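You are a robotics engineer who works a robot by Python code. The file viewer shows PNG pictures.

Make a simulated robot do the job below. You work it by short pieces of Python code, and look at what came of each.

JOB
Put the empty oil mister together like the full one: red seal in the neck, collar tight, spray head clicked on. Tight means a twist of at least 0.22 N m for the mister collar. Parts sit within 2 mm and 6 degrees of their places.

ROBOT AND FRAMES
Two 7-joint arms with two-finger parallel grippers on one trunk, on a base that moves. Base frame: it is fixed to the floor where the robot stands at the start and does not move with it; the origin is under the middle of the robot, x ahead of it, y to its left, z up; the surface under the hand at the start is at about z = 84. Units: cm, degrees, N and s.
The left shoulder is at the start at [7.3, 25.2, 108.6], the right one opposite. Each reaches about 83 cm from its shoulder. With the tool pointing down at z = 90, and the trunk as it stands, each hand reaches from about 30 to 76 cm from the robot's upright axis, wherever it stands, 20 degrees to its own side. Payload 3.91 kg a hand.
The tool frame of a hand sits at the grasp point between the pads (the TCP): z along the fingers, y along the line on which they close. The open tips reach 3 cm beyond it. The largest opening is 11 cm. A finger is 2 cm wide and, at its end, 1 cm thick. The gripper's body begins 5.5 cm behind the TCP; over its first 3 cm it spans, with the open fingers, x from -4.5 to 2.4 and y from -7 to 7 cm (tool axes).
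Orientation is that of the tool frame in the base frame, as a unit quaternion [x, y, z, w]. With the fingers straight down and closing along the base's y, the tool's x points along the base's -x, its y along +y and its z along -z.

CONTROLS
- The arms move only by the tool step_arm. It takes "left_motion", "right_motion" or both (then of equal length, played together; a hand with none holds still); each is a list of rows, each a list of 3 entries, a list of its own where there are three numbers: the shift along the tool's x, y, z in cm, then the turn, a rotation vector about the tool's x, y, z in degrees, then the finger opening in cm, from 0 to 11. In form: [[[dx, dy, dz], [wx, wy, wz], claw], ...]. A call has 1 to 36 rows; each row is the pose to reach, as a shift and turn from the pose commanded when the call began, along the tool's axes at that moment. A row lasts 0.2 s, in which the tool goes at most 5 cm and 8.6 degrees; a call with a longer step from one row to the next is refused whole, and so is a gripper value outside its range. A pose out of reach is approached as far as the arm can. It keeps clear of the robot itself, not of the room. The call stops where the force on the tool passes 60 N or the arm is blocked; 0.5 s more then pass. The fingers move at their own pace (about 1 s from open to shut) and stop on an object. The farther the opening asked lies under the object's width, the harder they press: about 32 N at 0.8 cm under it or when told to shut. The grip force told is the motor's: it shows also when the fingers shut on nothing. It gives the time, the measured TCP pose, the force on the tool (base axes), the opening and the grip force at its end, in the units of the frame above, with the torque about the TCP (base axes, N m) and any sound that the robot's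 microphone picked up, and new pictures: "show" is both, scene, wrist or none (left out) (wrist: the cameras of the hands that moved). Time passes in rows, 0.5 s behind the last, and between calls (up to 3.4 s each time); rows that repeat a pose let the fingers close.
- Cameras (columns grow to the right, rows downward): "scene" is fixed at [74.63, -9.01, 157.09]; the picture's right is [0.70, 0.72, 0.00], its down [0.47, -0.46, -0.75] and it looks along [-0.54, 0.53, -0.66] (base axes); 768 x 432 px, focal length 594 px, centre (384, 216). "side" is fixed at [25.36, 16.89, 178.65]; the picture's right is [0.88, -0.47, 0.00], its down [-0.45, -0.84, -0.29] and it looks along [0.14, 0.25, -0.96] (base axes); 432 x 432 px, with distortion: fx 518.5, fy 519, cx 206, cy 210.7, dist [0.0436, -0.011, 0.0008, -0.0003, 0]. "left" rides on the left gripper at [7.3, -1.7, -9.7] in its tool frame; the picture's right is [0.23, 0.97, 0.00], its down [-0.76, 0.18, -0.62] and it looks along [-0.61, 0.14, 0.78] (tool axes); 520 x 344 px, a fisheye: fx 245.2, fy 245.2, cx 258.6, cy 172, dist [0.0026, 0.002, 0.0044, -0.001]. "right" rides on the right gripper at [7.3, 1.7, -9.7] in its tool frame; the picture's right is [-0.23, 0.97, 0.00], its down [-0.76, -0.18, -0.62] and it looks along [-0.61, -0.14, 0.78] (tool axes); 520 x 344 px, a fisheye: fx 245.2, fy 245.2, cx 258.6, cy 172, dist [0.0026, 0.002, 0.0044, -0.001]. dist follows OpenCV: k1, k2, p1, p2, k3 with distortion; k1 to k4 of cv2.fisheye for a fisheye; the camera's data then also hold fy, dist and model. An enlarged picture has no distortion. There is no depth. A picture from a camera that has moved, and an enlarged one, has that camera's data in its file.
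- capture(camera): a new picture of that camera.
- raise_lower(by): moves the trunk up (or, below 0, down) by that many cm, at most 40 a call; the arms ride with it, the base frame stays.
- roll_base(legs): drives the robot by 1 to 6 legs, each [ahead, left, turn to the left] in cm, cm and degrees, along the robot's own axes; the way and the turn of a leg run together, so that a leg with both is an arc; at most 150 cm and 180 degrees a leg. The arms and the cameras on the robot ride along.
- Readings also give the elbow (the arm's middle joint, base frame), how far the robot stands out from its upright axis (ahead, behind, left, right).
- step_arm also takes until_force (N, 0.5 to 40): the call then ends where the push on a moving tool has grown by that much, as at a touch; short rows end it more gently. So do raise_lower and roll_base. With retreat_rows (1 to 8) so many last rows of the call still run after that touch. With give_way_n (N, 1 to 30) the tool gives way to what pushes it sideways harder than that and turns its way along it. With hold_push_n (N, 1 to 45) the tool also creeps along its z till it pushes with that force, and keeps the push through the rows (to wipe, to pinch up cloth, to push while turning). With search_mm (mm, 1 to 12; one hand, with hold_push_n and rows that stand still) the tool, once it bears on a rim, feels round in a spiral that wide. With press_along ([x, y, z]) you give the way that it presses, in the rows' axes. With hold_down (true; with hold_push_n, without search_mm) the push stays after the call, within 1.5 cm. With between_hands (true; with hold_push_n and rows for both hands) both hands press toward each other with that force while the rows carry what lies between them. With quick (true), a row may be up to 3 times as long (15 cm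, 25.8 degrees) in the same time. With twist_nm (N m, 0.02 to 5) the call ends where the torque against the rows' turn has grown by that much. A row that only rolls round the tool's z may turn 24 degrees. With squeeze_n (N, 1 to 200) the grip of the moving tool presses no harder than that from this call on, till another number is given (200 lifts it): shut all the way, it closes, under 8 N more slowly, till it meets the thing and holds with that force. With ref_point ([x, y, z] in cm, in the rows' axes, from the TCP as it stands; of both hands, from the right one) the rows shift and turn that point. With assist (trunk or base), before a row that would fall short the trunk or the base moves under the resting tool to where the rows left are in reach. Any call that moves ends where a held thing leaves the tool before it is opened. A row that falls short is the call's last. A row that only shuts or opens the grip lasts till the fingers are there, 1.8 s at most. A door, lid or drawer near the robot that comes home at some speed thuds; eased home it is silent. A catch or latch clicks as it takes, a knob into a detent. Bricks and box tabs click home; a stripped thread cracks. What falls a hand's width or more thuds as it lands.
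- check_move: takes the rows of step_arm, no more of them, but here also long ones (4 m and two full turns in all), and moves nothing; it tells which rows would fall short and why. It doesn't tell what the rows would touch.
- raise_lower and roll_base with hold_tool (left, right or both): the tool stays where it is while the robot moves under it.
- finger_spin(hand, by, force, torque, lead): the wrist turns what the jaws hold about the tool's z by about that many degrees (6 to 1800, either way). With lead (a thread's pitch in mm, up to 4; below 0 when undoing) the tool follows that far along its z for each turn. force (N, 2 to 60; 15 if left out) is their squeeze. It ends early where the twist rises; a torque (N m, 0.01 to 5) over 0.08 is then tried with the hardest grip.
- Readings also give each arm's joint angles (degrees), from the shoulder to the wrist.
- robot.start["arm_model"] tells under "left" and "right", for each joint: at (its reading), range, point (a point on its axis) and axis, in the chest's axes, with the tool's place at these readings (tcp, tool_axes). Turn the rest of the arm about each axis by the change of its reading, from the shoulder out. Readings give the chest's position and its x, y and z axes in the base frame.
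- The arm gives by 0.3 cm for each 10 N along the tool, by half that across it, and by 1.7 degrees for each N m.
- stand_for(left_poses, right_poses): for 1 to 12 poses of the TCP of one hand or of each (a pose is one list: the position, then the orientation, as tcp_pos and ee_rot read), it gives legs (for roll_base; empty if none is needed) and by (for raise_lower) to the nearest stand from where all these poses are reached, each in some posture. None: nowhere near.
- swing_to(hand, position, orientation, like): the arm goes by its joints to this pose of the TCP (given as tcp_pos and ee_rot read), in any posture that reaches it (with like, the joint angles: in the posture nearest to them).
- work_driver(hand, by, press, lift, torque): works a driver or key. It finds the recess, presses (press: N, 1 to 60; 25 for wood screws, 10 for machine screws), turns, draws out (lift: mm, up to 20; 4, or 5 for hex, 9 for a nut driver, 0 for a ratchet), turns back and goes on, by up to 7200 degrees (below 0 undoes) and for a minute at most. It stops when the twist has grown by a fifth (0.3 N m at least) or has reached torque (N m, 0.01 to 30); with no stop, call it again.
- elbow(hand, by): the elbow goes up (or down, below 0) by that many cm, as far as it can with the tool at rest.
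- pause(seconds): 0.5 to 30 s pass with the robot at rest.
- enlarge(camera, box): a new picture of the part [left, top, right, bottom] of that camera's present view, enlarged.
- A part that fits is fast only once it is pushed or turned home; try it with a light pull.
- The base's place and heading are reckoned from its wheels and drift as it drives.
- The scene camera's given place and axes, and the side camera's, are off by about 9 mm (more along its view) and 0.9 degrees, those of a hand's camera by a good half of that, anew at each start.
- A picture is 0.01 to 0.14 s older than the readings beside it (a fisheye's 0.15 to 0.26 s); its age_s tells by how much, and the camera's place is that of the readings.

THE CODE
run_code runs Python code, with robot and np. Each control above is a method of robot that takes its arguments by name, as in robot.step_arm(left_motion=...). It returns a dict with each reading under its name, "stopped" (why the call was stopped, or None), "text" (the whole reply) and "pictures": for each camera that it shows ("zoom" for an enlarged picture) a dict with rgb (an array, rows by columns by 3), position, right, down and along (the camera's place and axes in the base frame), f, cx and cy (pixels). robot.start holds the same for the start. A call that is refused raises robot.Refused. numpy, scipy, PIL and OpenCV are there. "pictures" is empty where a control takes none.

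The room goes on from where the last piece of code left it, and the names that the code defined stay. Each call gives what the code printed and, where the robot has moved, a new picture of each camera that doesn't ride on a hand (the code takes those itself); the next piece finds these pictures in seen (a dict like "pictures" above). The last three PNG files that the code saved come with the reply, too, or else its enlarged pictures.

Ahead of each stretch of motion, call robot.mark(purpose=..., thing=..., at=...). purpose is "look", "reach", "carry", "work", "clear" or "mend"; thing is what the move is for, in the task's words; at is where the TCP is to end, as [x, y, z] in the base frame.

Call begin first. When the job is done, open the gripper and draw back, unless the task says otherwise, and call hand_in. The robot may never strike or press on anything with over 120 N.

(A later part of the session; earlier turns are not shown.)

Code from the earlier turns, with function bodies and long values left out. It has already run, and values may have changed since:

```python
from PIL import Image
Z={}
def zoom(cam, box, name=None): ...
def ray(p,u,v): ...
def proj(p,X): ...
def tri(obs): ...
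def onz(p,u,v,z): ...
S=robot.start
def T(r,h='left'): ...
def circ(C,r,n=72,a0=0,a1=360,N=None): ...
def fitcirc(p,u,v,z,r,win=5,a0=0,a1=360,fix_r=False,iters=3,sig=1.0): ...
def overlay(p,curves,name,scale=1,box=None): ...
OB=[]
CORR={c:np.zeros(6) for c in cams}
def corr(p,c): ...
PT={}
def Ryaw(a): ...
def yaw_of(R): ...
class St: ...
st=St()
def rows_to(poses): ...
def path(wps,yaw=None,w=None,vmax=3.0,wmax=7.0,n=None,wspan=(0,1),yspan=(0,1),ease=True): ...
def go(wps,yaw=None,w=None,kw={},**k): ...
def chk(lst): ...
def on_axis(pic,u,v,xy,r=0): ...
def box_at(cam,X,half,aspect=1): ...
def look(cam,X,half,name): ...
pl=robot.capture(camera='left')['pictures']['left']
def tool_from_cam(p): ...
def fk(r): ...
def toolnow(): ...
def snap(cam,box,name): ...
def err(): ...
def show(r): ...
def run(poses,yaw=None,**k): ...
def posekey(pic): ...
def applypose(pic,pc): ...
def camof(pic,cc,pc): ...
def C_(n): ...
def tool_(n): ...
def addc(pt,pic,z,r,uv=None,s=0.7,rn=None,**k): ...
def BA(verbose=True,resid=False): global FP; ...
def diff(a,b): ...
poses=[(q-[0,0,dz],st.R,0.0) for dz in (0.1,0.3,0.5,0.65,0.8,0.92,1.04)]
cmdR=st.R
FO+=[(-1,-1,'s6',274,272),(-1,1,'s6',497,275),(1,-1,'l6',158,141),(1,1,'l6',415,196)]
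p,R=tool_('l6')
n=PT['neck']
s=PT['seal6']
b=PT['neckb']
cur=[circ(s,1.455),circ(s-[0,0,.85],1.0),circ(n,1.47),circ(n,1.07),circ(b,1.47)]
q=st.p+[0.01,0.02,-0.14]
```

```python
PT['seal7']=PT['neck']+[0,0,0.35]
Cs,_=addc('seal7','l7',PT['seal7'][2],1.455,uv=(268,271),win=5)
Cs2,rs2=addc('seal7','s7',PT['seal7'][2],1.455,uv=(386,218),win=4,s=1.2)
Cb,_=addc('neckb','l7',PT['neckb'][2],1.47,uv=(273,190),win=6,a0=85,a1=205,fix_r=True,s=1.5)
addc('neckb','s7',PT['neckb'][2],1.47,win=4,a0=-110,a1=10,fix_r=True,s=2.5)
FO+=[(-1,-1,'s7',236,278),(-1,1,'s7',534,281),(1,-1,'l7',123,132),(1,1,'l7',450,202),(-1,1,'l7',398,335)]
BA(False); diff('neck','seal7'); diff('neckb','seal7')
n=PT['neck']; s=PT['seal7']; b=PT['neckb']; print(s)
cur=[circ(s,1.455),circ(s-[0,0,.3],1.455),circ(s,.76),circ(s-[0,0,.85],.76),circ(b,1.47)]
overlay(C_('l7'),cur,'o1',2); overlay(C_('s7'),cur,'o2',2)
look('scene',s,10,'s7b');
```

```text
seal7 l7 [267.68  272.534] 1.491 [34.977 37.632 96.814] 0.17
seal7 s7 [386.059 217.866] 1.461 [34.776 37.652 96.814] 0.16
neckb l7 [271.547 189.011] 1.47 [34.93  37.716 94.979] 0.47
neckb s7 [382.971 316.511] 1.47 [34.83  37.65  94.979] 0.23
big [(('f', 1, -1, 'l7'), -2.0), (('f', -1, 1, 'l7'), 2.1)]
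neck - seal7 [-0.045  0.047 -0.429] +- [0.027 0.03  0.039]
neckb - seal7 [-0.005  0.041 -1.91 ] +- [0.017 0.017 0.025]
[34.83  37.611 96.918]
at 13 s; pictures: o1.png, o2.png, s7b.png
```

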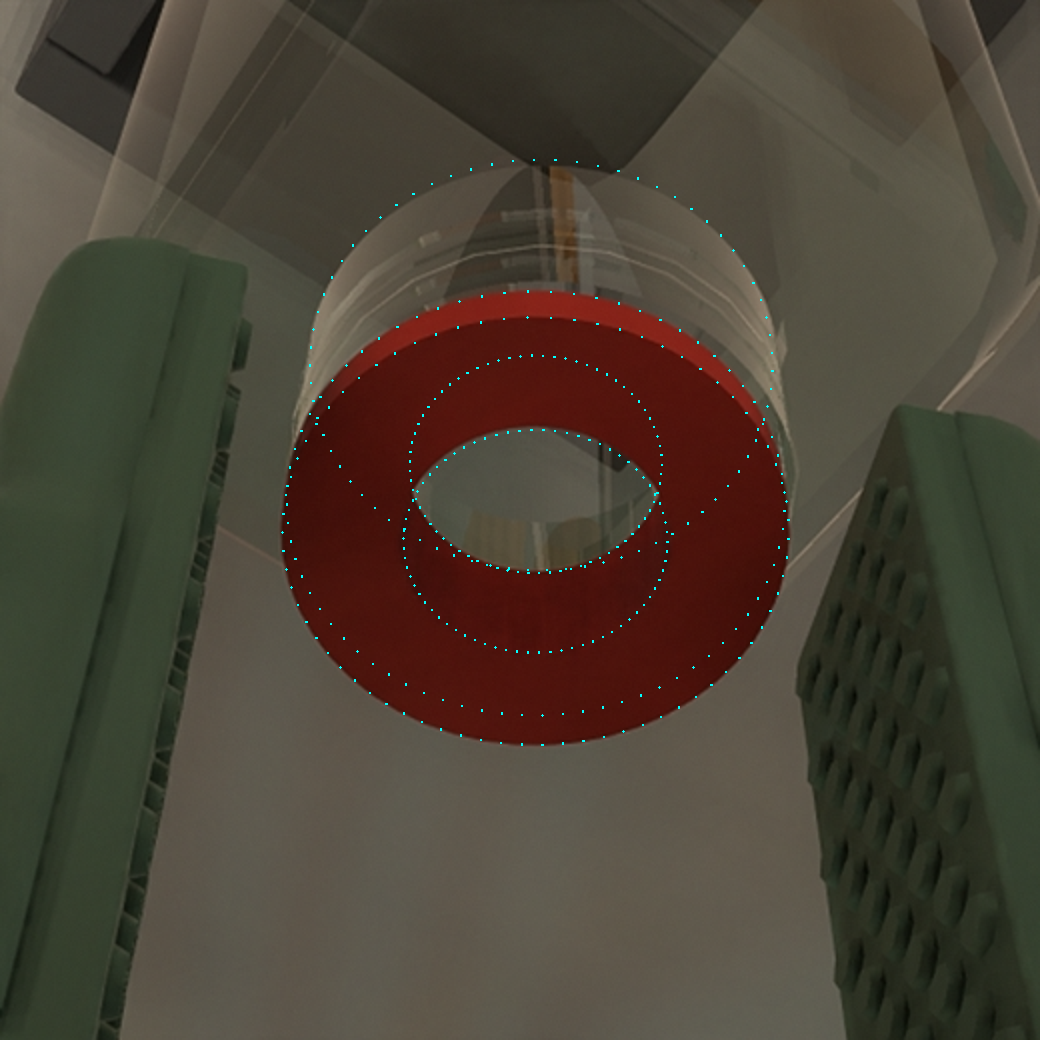

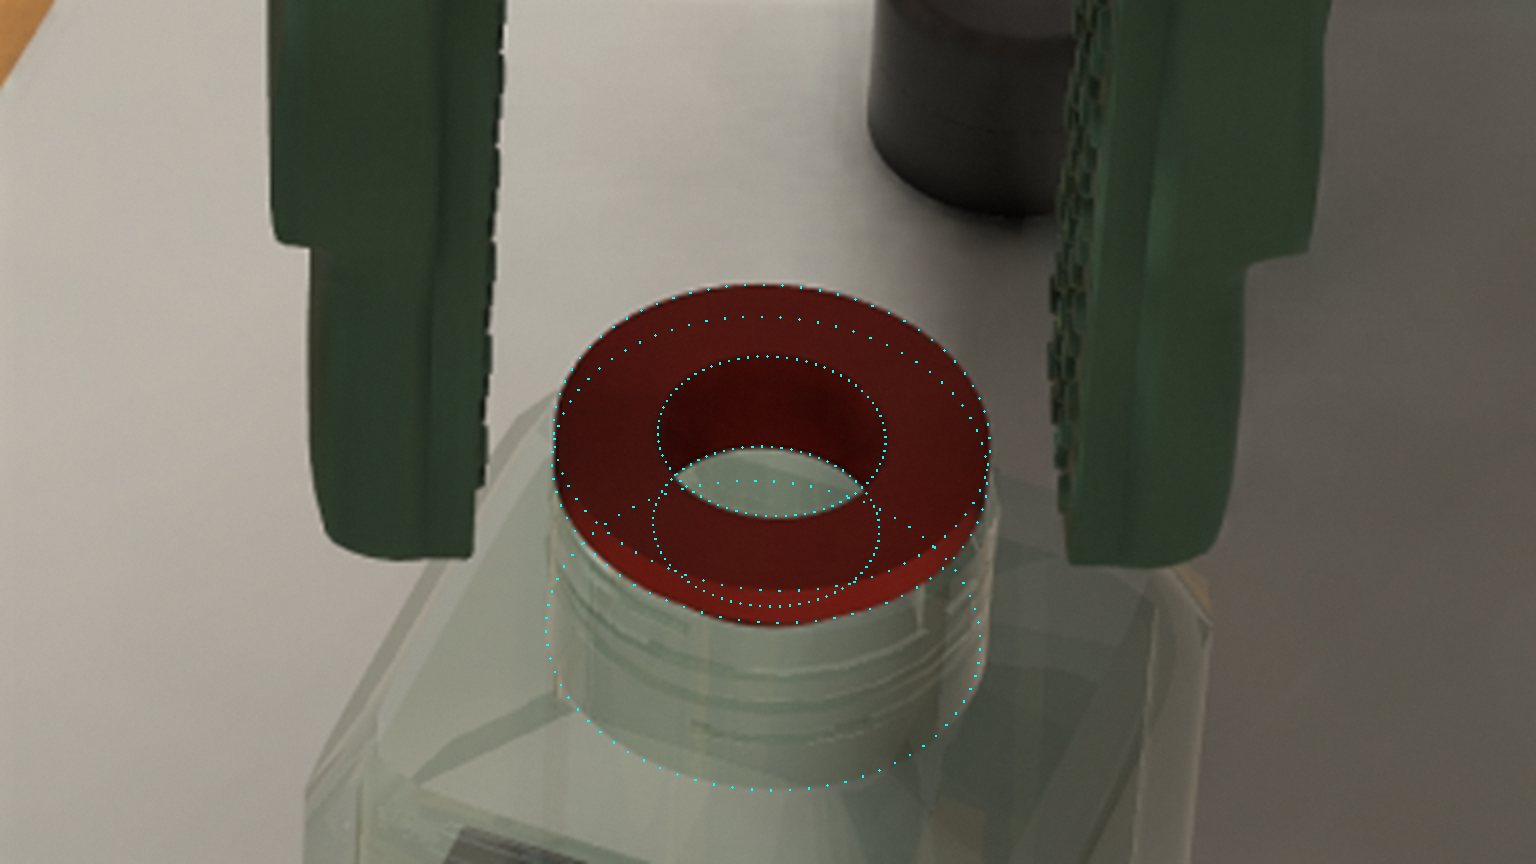

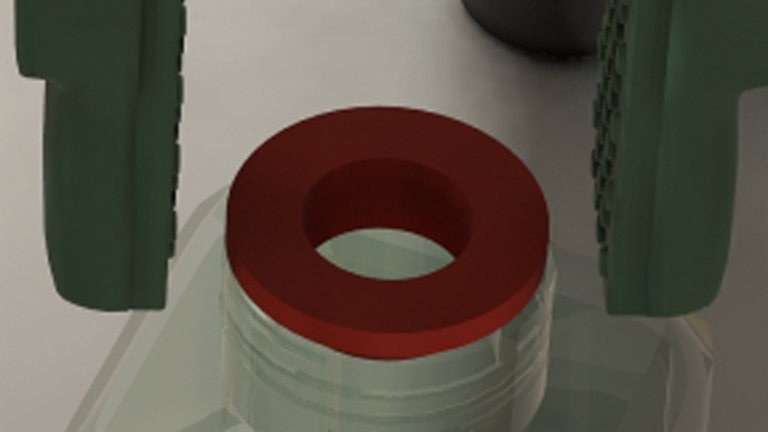

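```python
sc=corr(S['pictures']['scene'],CORR['scene'])
for uv in [(445,133),(600,168),(758,203)]: print('table back edge',onz(sc,*uv,84.6))
l0=corr(S['pictures']['left'],CORR['left']) if 'left' in S['pictures'] else None
q=dict(pl); 
l0=dict(pl); l0.update({k:Z['l_f1'][k] for k in('position','right','down','along')}); l0=corr(l0,CORR['left'])
print('sill corner',tri([(sc,703,123),(l0,905/2,425/2)]), tri([(sc,698,146),(l0,903/2,418/2)]))
a=PT['stem']
chk([([34.7,37.8,103],-45),([a[0],a[1],103],-45),([a[0],a[1],99.4],-45),([a[0],a[1],112],-45),([34.8,37.6,112],-45),([34.8,37.6,100],-45),([43.9,45.1,103],-45),([43.9,45.1,88.8],-45),([43.9,45.1,104],-45),([34.8,37.6,104],-45),([26,50.7,100],-45),([26,50.7,88.5],-45)])
```

```text
table back edge [ 3.136 78.132 84.6  ]
table back edge [34.134 91.078 84.6  ]
table back edge [ 61.087 102.576  84.6  ]
sill corner (array([48.419, 94.225, 98.739]), [1.5, 1.5]) (array([49.003, 95.441, 95.246]), [0.07, 0.07])
every row is in reach
at 13 s; pictures: scene, side
```

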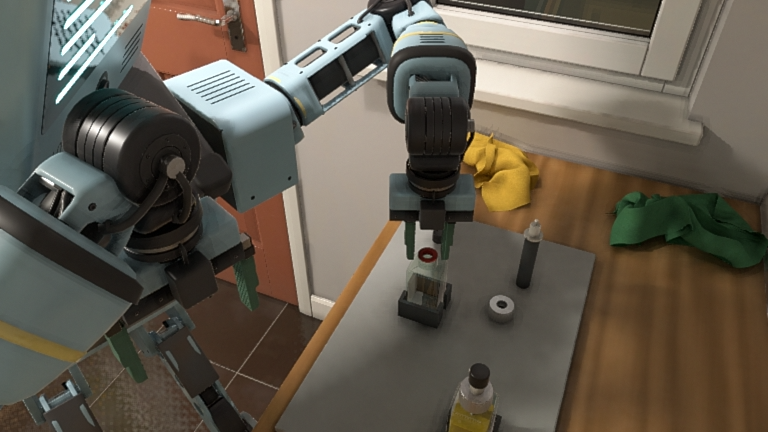

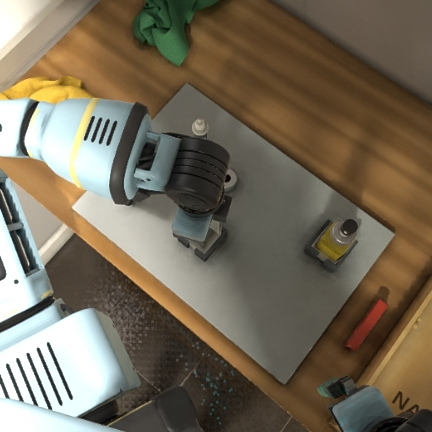

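```python
a=PT['stem']
robot.mark(purpose='reach',thing='pump',at=[float(a[0]),float(a[1]),99.5])
p=st.p
r=go([p+[0.03,0.06,1.6],[36.5,41,104],[41.2,50,104.3],[a[0]-0.05,a[1]-0.1,102.6],[a[0],a[1],99.45]],vmax=3.2)
look('left',a-[0,0,1.5],50,'l8')
look('scene',a-[0,0,1.5],22,'s8');
```

```text
t 15.6 tool [42.527 52.848 99.476] cmd [42.603 52.805 99.45 ] read [42.47, 52.6, 99.37] yaw -44.97 z [-0.001 -0.001 -1.   ] 
  F [-0.2, -0.1, 0.5] M [0.01, -0.03, 0.02] w 3.8 g 0.0 stopped None
  joints [20.8, 106.5, 12.4, 100.2, 106.4, -89.1, -31.7] elbow [12.21, 56.72, 118.08]
  > left joints allow a turn about the tool's z of: [140.0, -230.0]
at 16 s; pictures: scene, side, l8.png, s8.png
```

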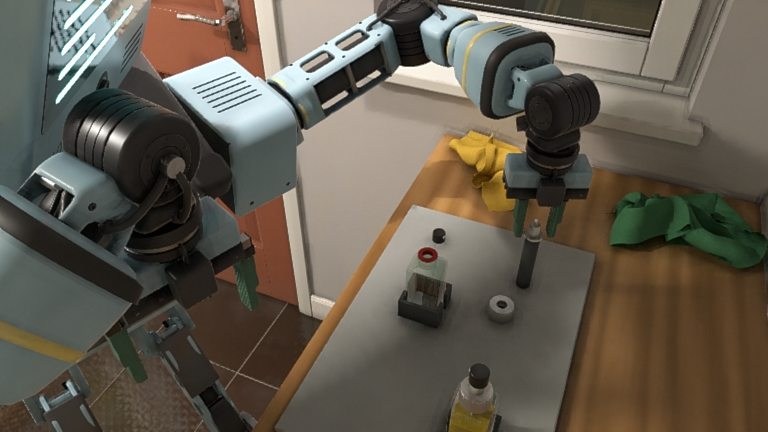

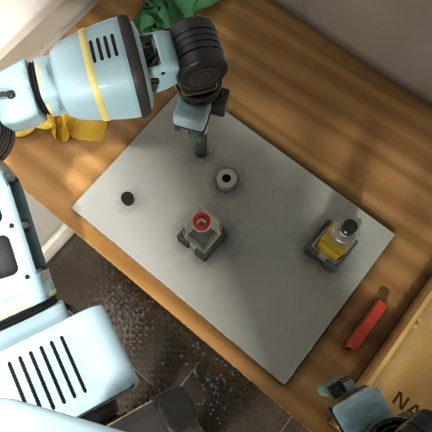

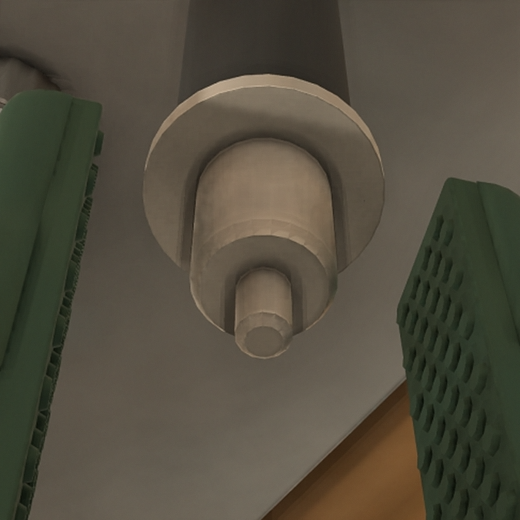

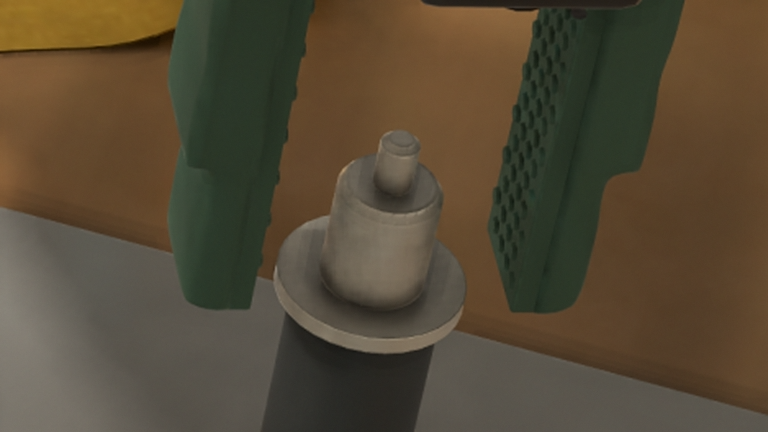

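```python
PT['flange']=PT['stem']-[0,0,2.7]
Cf,rf=addc('flange','l8',96.27,1.45,uv=(264,193),win=4,a0=40,a1=240,s=1.0)
Cf2,rf2=addc('flange','s8',96.27,1.45,uv=(372,276),win=4,s=1.2)
OB+=[('stem','l8',263,341,1.5),('stem','s8',400,139,1.5)]
FO+=[(-1,-1,'s8',250,309),(-1,1,'s8',511,311),(1,-1,'l8',102,103),(1,1,'l8',447,177),(-1,1,'l8',397,312)]
BA(False); diff('stem','flange')
p,R=tool_('l8'); print(p,'flange in tool',R.inv().apply(PT['flange']-p),'stem',R.inv().apply(PT['stem']-p))
f=PT['flange']; print(f)
cur=[circ(f,1.45),circ(f-[0,0,.3],1.45),circ(f,.8),circ(f+[0,0,1.8],.7),circ(f+[0,0,2.7],.2)]
overlay(C_('l8'),cur,'o1',2); overlay(C_('s8'),cur,'o2',2);
```

```text
flange l8 [263.514 185.372] 1.39 [42.364 53.013 96.27 ] 0.2
flange s8 [371.343 275.003] 1.433 [42.61  52.796 96.27 ] 0.29
big [(('flange', 's8'), -2.0), (('f', 1, -1, 'l7'), -2.2), (('f', -1, 1, 'l7'), 2.1)]
stem - flange [ 0.073 -0.08   2.868] +- [0.022 0.02  0.029]
[42.603 52.775 99.434] flange in tool [0.183 0.032 3.289] stem [0.076 0.025 0.421]
[42.494 52.925 96.145]
at 16 s; pictures: o1.png, o2.png
```

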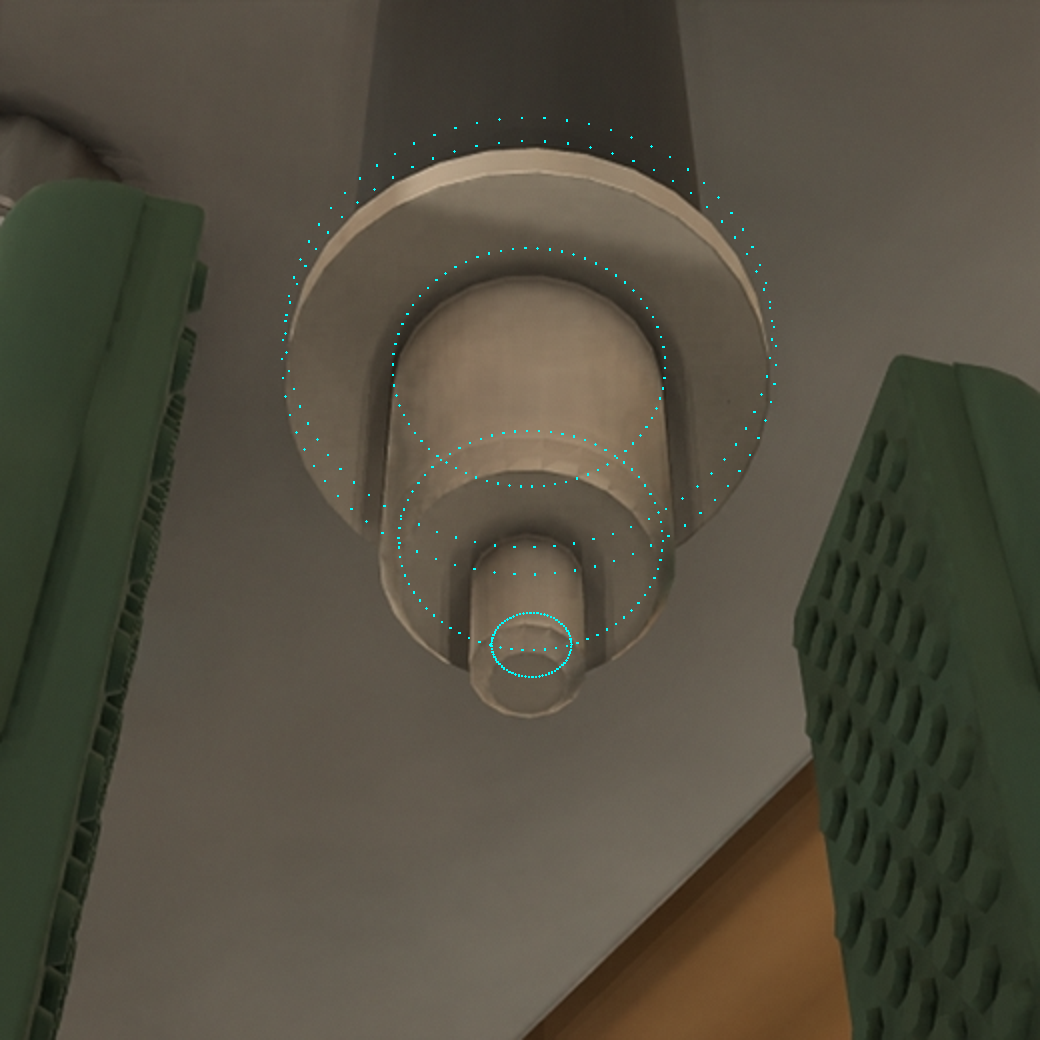

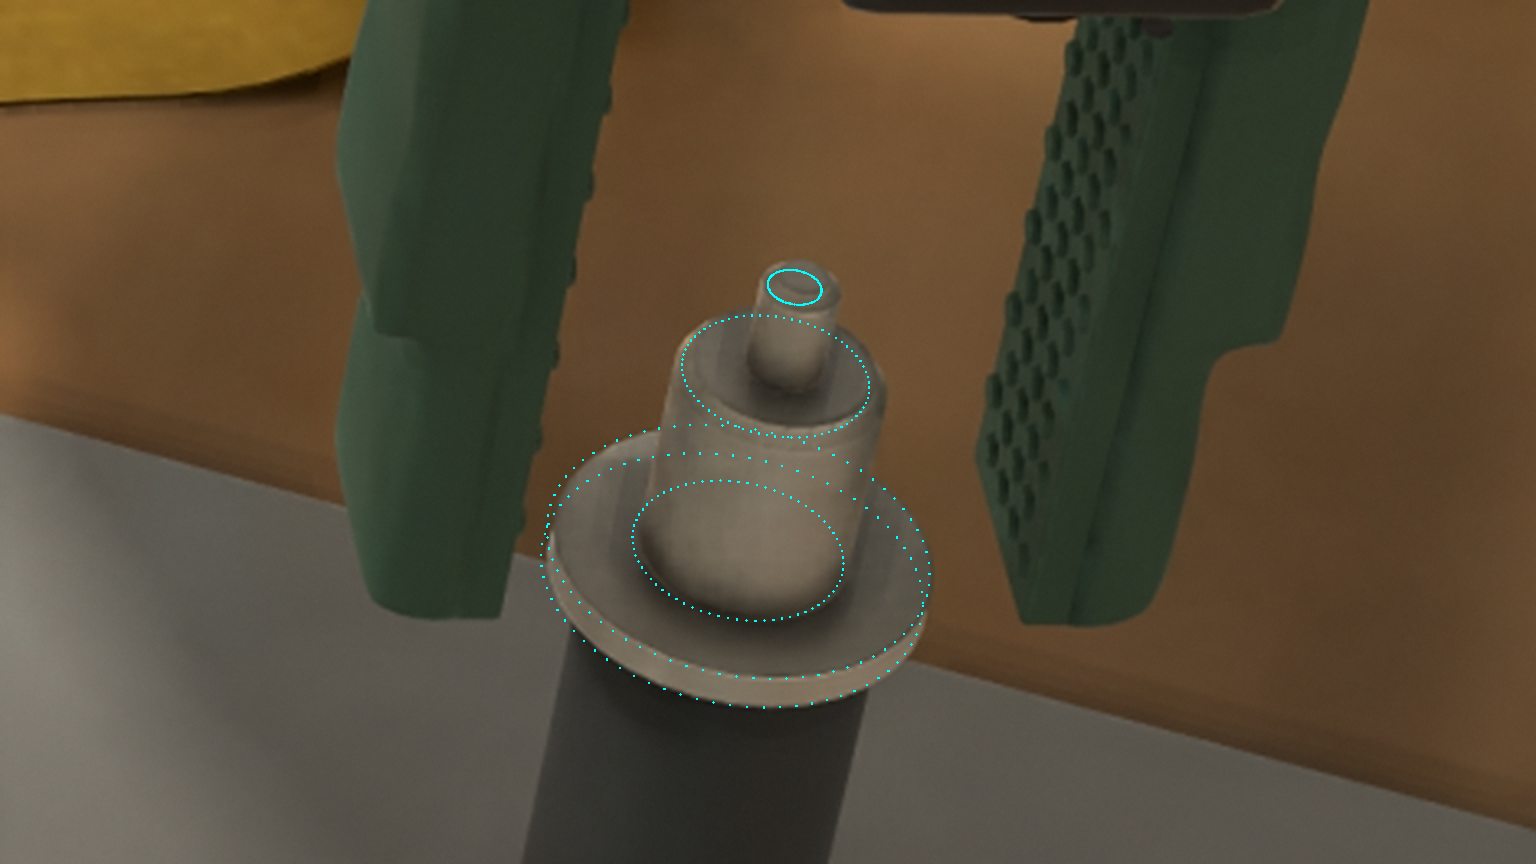

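```python
Cf,rf=addc('flange','l8',96.27,1.42,uv=(263.5,196),win=2.5,a0=40,a1=240,s=1.0)
BA(False); diff('stem','flange')
p,R=tool_('l8'); print(p,'flange in tool',R.inv().apply(PT['flange']-p),'stem',R.inv().apply(PT['stem']-p))
q=st.p+R.apply([0.07,0.025,0])
r=run([(q,st.R,2.4),(q,st.R,0.0),(q,st.R,0.0)],squeeze_n=22)
look('left',a-[0,0,1.5],50,'l9')
look('scene',a-[0,0,1.5],22,'s9');
```

```text
flange l8 [263.534 198.799] 1.422 [42.575 52.862 96.27 ] 0.22
big [(('f', 1, -1, 'l7'), -2.1), (('f', -1, 1, 'l7'), 2.1)]
stem - flange [-0.013 -0.007  2.763] +- [0.021 0.019 0.028]
[42.594 52.763 99.434] flange in tool [0.07  0.048 3.184] stem [0.074 0.031 0.421]
t 17.4 tool [42.508 52.868 99.457] cmd [42.571 52.872 99.45 ] read [42.45, 52.63, 99.35] yaw -44.99 z [-0.001 -0.    -1.   ] 
  F [-0.1, 0.5, 0.4] M [-0.02, 0.0, 0.02] w 1.48 g 18.8 stopped None
  joints [20.9, 106.4, 12.3, 100.2, 106.3, -89.1, -31.7] elbow [12.11, 57.05, 118.12]
  > left joints allow a turn about the tool's z of: [140.0, -230.0]
at 17 s; pictures: scene, side, l9.png, s9.png
```

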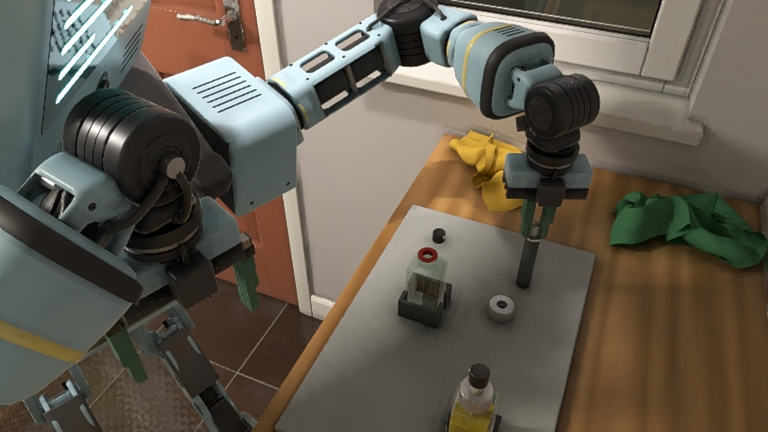

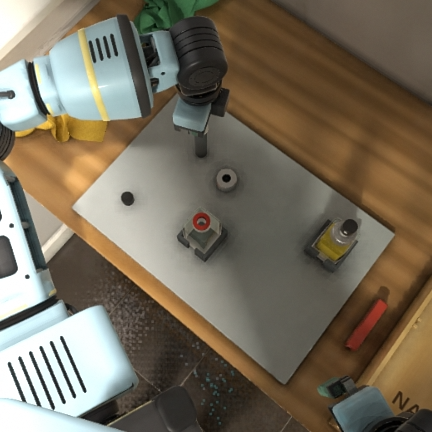

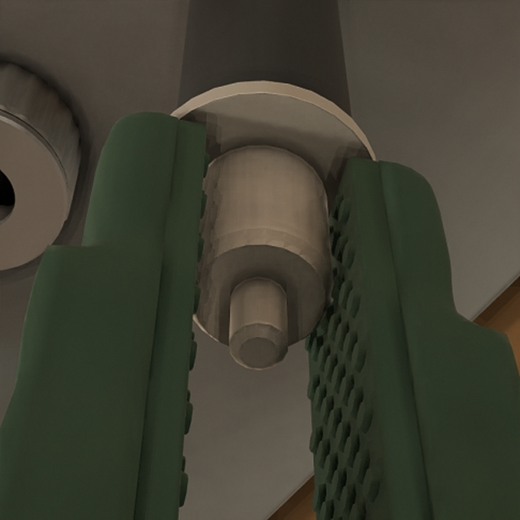

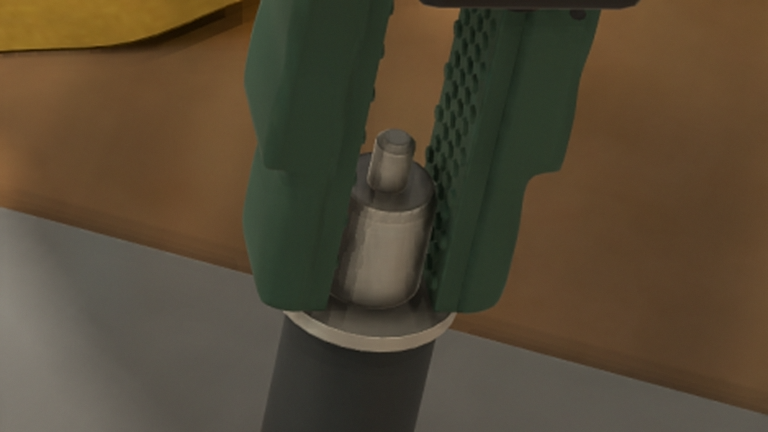

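```python
robot.mark(purpose='carry',thing='pump',at=[34.8,37.6,100.3])
r=go([st.p+[0,0,12.4]],vmax=2.4)
look('scene',[42.6,52.8,103],50,'s10')
pl=robot.capture(camera='left')['pictures']['left']; Image.fromarray(pl['rgb']).resize((1040,688),Image.LANCZOS).save('l.png')
```

```text
t 19.4 tool [ 42.641  52.791 111.878] cmd [ 42.571  52.872 111.85 ] read [42.52, 52.71, 111.85] yaw -45.07 z [-0.003  0.001 -1.   ] 
  F [0.2, -0.3, -0.6] M [0.01, -0.02, 0.03] w 1.48 g 18.7 stopped None
  joints [22.5, 117.1, 20.0, 89.1, 117.0, -100.0, -36.8] elbow [12.29, 54.33, 124.38]
  > left joints allow a turn about the tool's z of: [140.0, -230.0]
at 19 s; pictures: scene, side, s10.png, l.png
```

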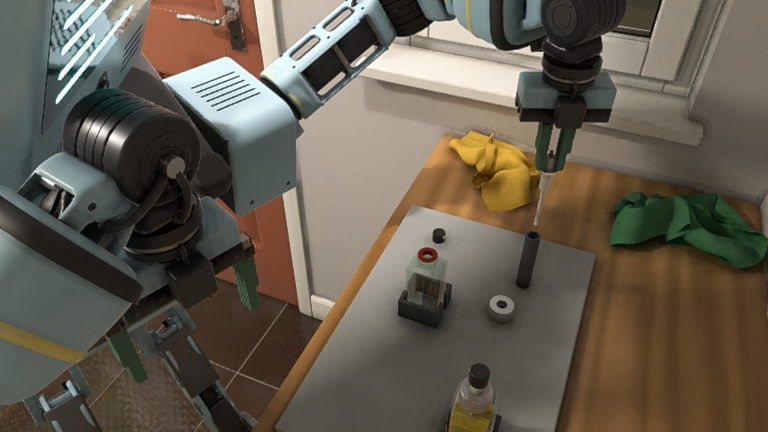

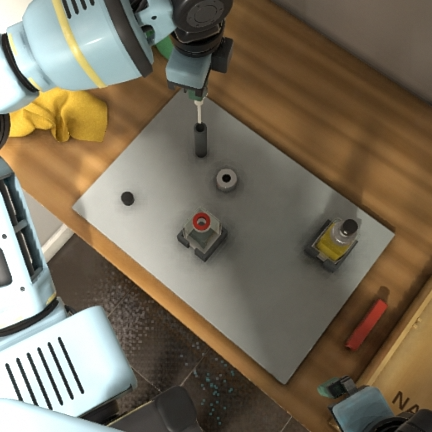

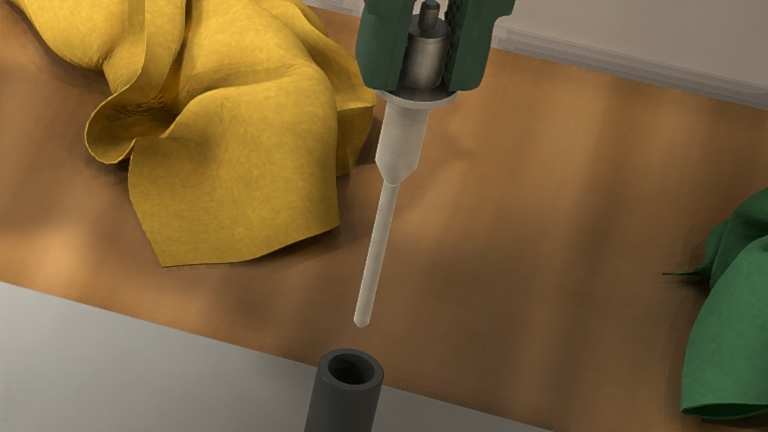

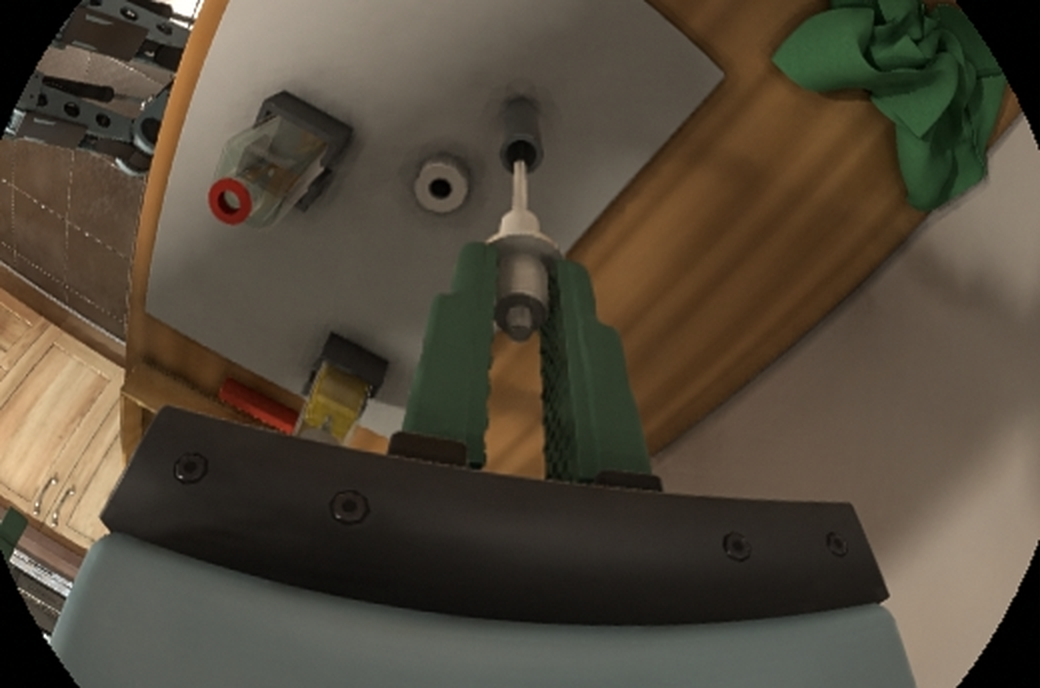

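```python
look('left',[42.6,52.8,101],30,'l10')
look('scene',[42.6,52.8,97.5],16,'s10b');
```

```text
at 19 s; pictures: l10.png, s10b.png
```

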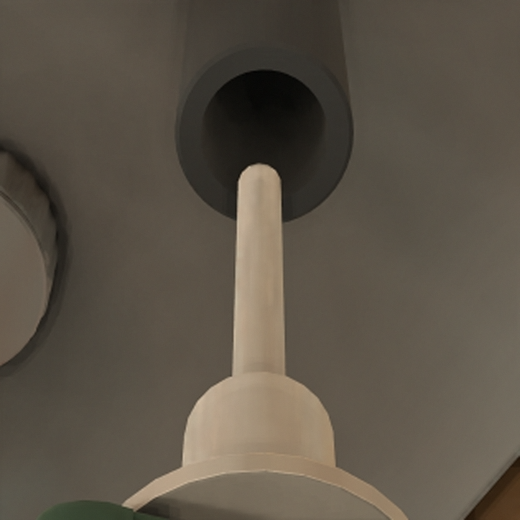

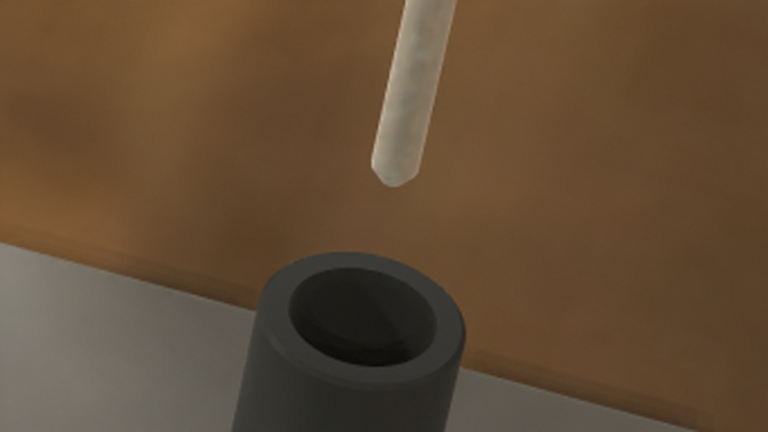

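```python
PT['stand']=np.array([42.6,52.8,95.95])
addc('stand','l10',95.95,0.8,uv=(264,130),win=4,a0=0,a1=270,s=1.5); addc('stand','s10b',95.95,0.8,uv=(363,317),win=4,s=1.5)
OB+=[('tip10','l10',259.5,183,2),('tip10','s10b',395.5,167,2)]
BA(False); diff('tip10','stand'); diff('stand','flange')
p,R=tool_('l10'); tip_t=R.inv().apply(PT['tip10']-p); print(p,'tip in tool',tip_t,PT['tip10'],PT['seal7'])
d=PT['seal7']-PT['tip10']; print(d)
tgt=st.p+[d[0],d[1],0]
r=go([(st.p+tgt)/2+[0,0,0.6],tgt],vmax=3.0)
look('left',PT['seal7']+[0,0,3.5],34,'l11')
look('scene',PT['seal7']+[0,0,1],16,'s11');
```

```text
stand l10 [264.111 136.441] 0.819 [42.732 52.842 95.95 ] 0.17
stand s10b [362.689 316.978] 0.819 [42.584 52.849 95.95 ] 0.2
big [(('f', 1, -1, 'l7'), -2.1), (('f', -1, 1, 'l7'), 2.1)]
tip10 - stand [-0.075  0.044  2.18 ] +- [0.025 0.031 0.038]
stand - flange [ 0.058 -0.048 -0.235] +- [0.047 0.082 0.084]
[ 42.601  52.766 111.876] tip in tool [ 0.042  0.059 13.686] [42.568 52.846 98.19 ] [34.826 37.625 96.921]
[ -7.743 -15.221  -1.269]
t 21.7 tool [ 34.809  37.572 111.799] cmd [ 34.828  37.651 111.85 ] read [34.75, 37.52, 111.79] yaw -45.05 z [-0.001  0.001 -1.   ] 
  F [0.5, -0.5, -0.8] M [0.04, -0.04, 0.01] w 1.48 g 19.1 stopped None
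  joints [33.8, 118.5, 23.3, 119.8, 127.9, -96.2, -7.8] elbow [9.45, 54.04, 125.71]
  > left joints allow a turn about the tool's z of: [170.0, -200.0]
at 22 s; pictures: scene, side, l11.png, s11.png
```

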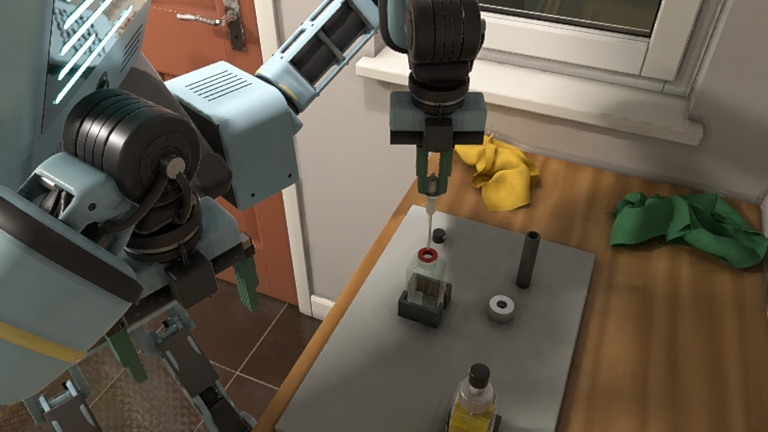

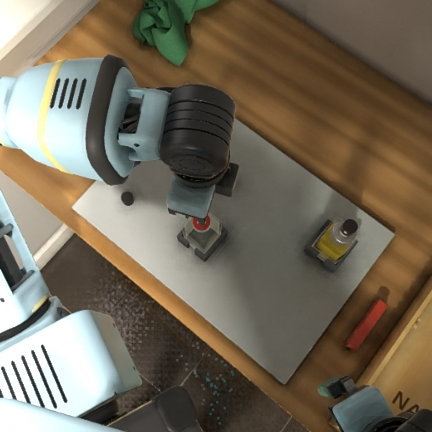

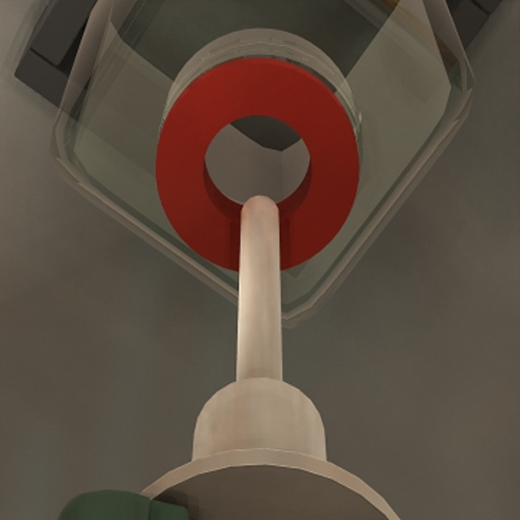

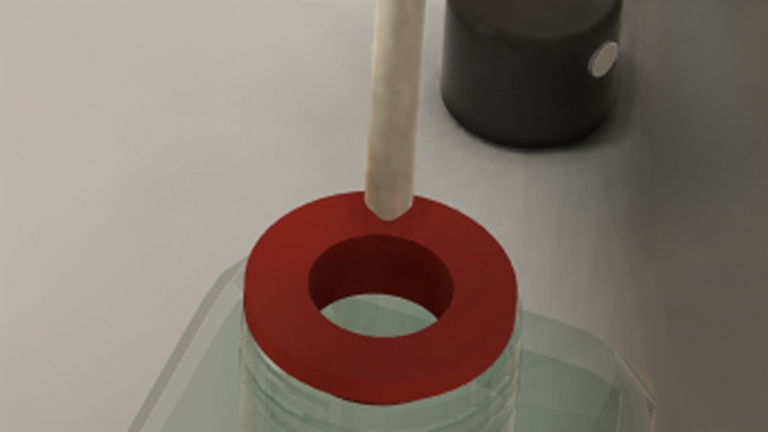

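```python
addc('seal7','l11',96.92,1.455,uv=(258,168),win=4,a0=-15,a1=285,s=1.0); addc('seal7','s11',96.92,0.76,uv=(381,286),win=4,s=1.5)
p,R=tool_('l11'); PT['fl11']=p+R.apply([0,0,3.18])
OB+=[('tip11','l11',260,212,2),('tip11','s11',388.7,201,2)]
BA(False); d=diff('seal7','tip11')
p,R=tool_('l11'); print(p,'tip in tool',R.inv().apply(PT['tip11']-p), 'seal',PT['seal7'])
cmdR=st.R
dd=np.array([d[0],d[1],0])
r=go([st.p+dd+[0,0,-2],st.p+dd+[0,0,-7.6]],vmax=2.0)
look('left',PT['seal7']+[0,0,1.5],40,'l12')
look('scene',PT['seal7']+[0,0,2],18,'s12');
```

```text
seal7 l11 [257.475 169.362] 1.464 [34.585 37.717 96.92 ] 0.71
seal7 s11 [380.817 285.603] 0.779 [34.831 37.638 96.92 ] 0.2
big [(('f', 1, -1, 'l7'), -2.2), (('f', -1, 1, 'l7'), 2.1), ((np.float64(34.68), np.float64(37.849), np.float64(99.622)), -2.0), ((np.float64(34.691), np.float64(37.537), np.float64(103.4)), 2.1), ((np.float64(34.809), np.float64(37.572), np.float64(111.799)), 2.2)]
seal7 - tip11 [-0.122  0.065 -1.385] +- [0.022 0.023 0.034]
[ 34.981  37.518 111.837] tip in tool [ 0.073  0.004 13.55 ] seal [34.803 37.646 96.903]
t 23.2 tool [ 34.586  37.565 104.259] cmd [ 34.707  37.715 104.25 ] read [34.49, 37.61, 104.21] yaw -44.96 z [-0.001  0.001 -1.   ] 
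  F [0.9, 0.1, -0.3] M [-0.01, 0.03, 0.0] w 1.48 g 18.6 stopped None
  joints [32.5, 111.5, 16.6, 128.5, 118.1, -90.2, -3.6] elbow [9.73, 55.76, 121.53]
  > left joints allow a turn about the tool's z of: [170.0, -200.0]
at 23 s; pictures: scene, side, l12.png, s12.png
```

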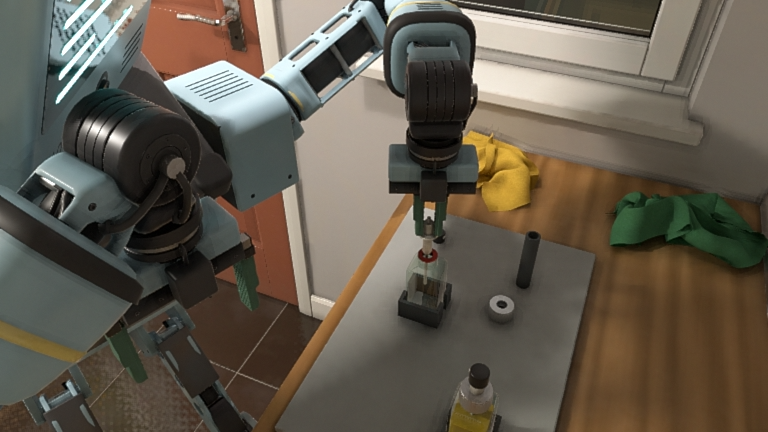

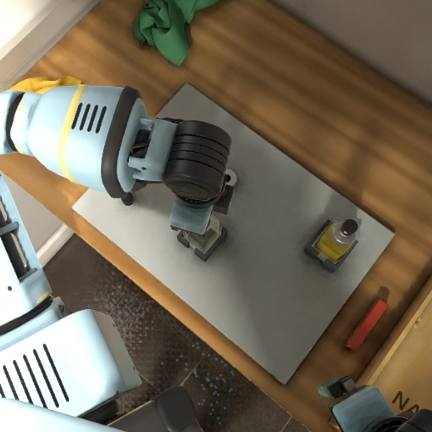

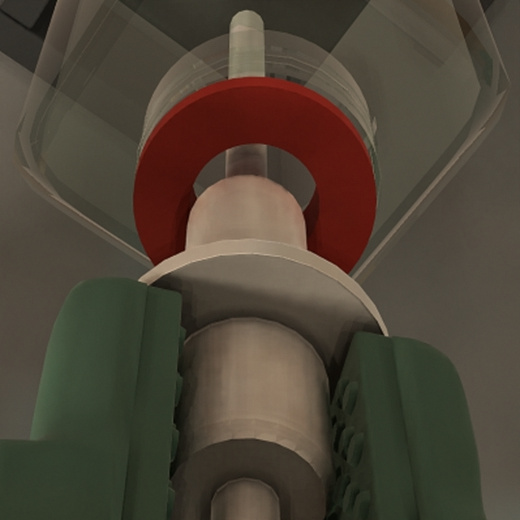

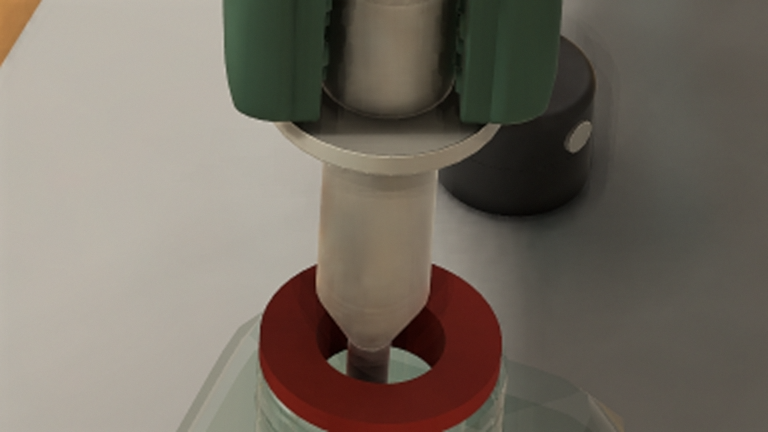

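```python
addc('seal7','l11',96.92,0.77,uv=(257.5,168),win=3,a0=30,a1=240,s=1.0,fix_r=False)
addc('seal7','l12',96.92,1.455,uv=(255,200),win=3,a0=-10,a1=280,s=1.0)
addc('seal7','s12',96.92,1.455,uv=(381,340),win=3,a0=-210,a1=110,s=1.2)
p,R=tool_('l12'); PT['fl12']=p+R.apply([0,0,3.18])
addc('fl12','l12',PT['fl12'][2],1.42,uv=(255,372),win=4,a0=75,a1=200,s=1.0,fix_r=True)
addc('fl12','s12',PT['fl12'][2],1.42,uv=(388,75),win=4,a0=-110,a1=10,s=1.5,fix_r=True)
FO+=[(-1,-1,'s12',319,121),(-1,1,'s12',461,123),(1,-1,'l12',182,293),(1,1,'l12',355,332)]
BA(False); diff('seal7','fl12')
p,R=tool_('l12'); print(p,R.inv().apply(PT['fl12']-p))
f=PT['fl12']; s=PT['seal7']
cur=[circ(f,1.42),circ(f-[0,0,.3],1.42),circ(f,.8),circ(f-[0,0,3.0],.7),circ(f-[0,0,3.9],.25),circ(f-[0,0,10.45],.25),circ(s,1.455),circ(s,.77)]
overlay(C_('l12'),cur,'o1',2); overlay(C_('s12'),cur,'o2',2);
```

```text
seal7 l11 [257.392 172.248] 0.771 [34.824 37.625 96.92 ] 0.2
seal7 l12 [254.632 199.732] 1.45 [34.586 37.704 96.92 ] 0.73
seal7 s12 [380.747 337.931] 1.458 [34.818 37.637 96.92 ] 0.17
fl12 l12 [247.303 375.817] 1.42 [ 34.48   37.657 101.079] 0.17
fl12 s12 [386.939  73.196] 1.42 [ 34.625  37.683 101.079] 0.23
big [(('f', 1, -1, 'l7'), -2.2), (('f', -1, 1, 'l7'), 2.1), ((np.float64(34.68), np.float64(37.849), np.float64(99.622)), -2.3), ((np.float64(34.691), np.float64(37.537), np.float64(103.4)), 2.1)]
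seal7 - fl12 [ 0.139  0.027 -4.244] +- [0.017 0.016 0.025]
[ 34.743  37.536 104.319] [ 0.13  -0.003  3.191]
at 23 s; pictures: o1.png, o2.png
```

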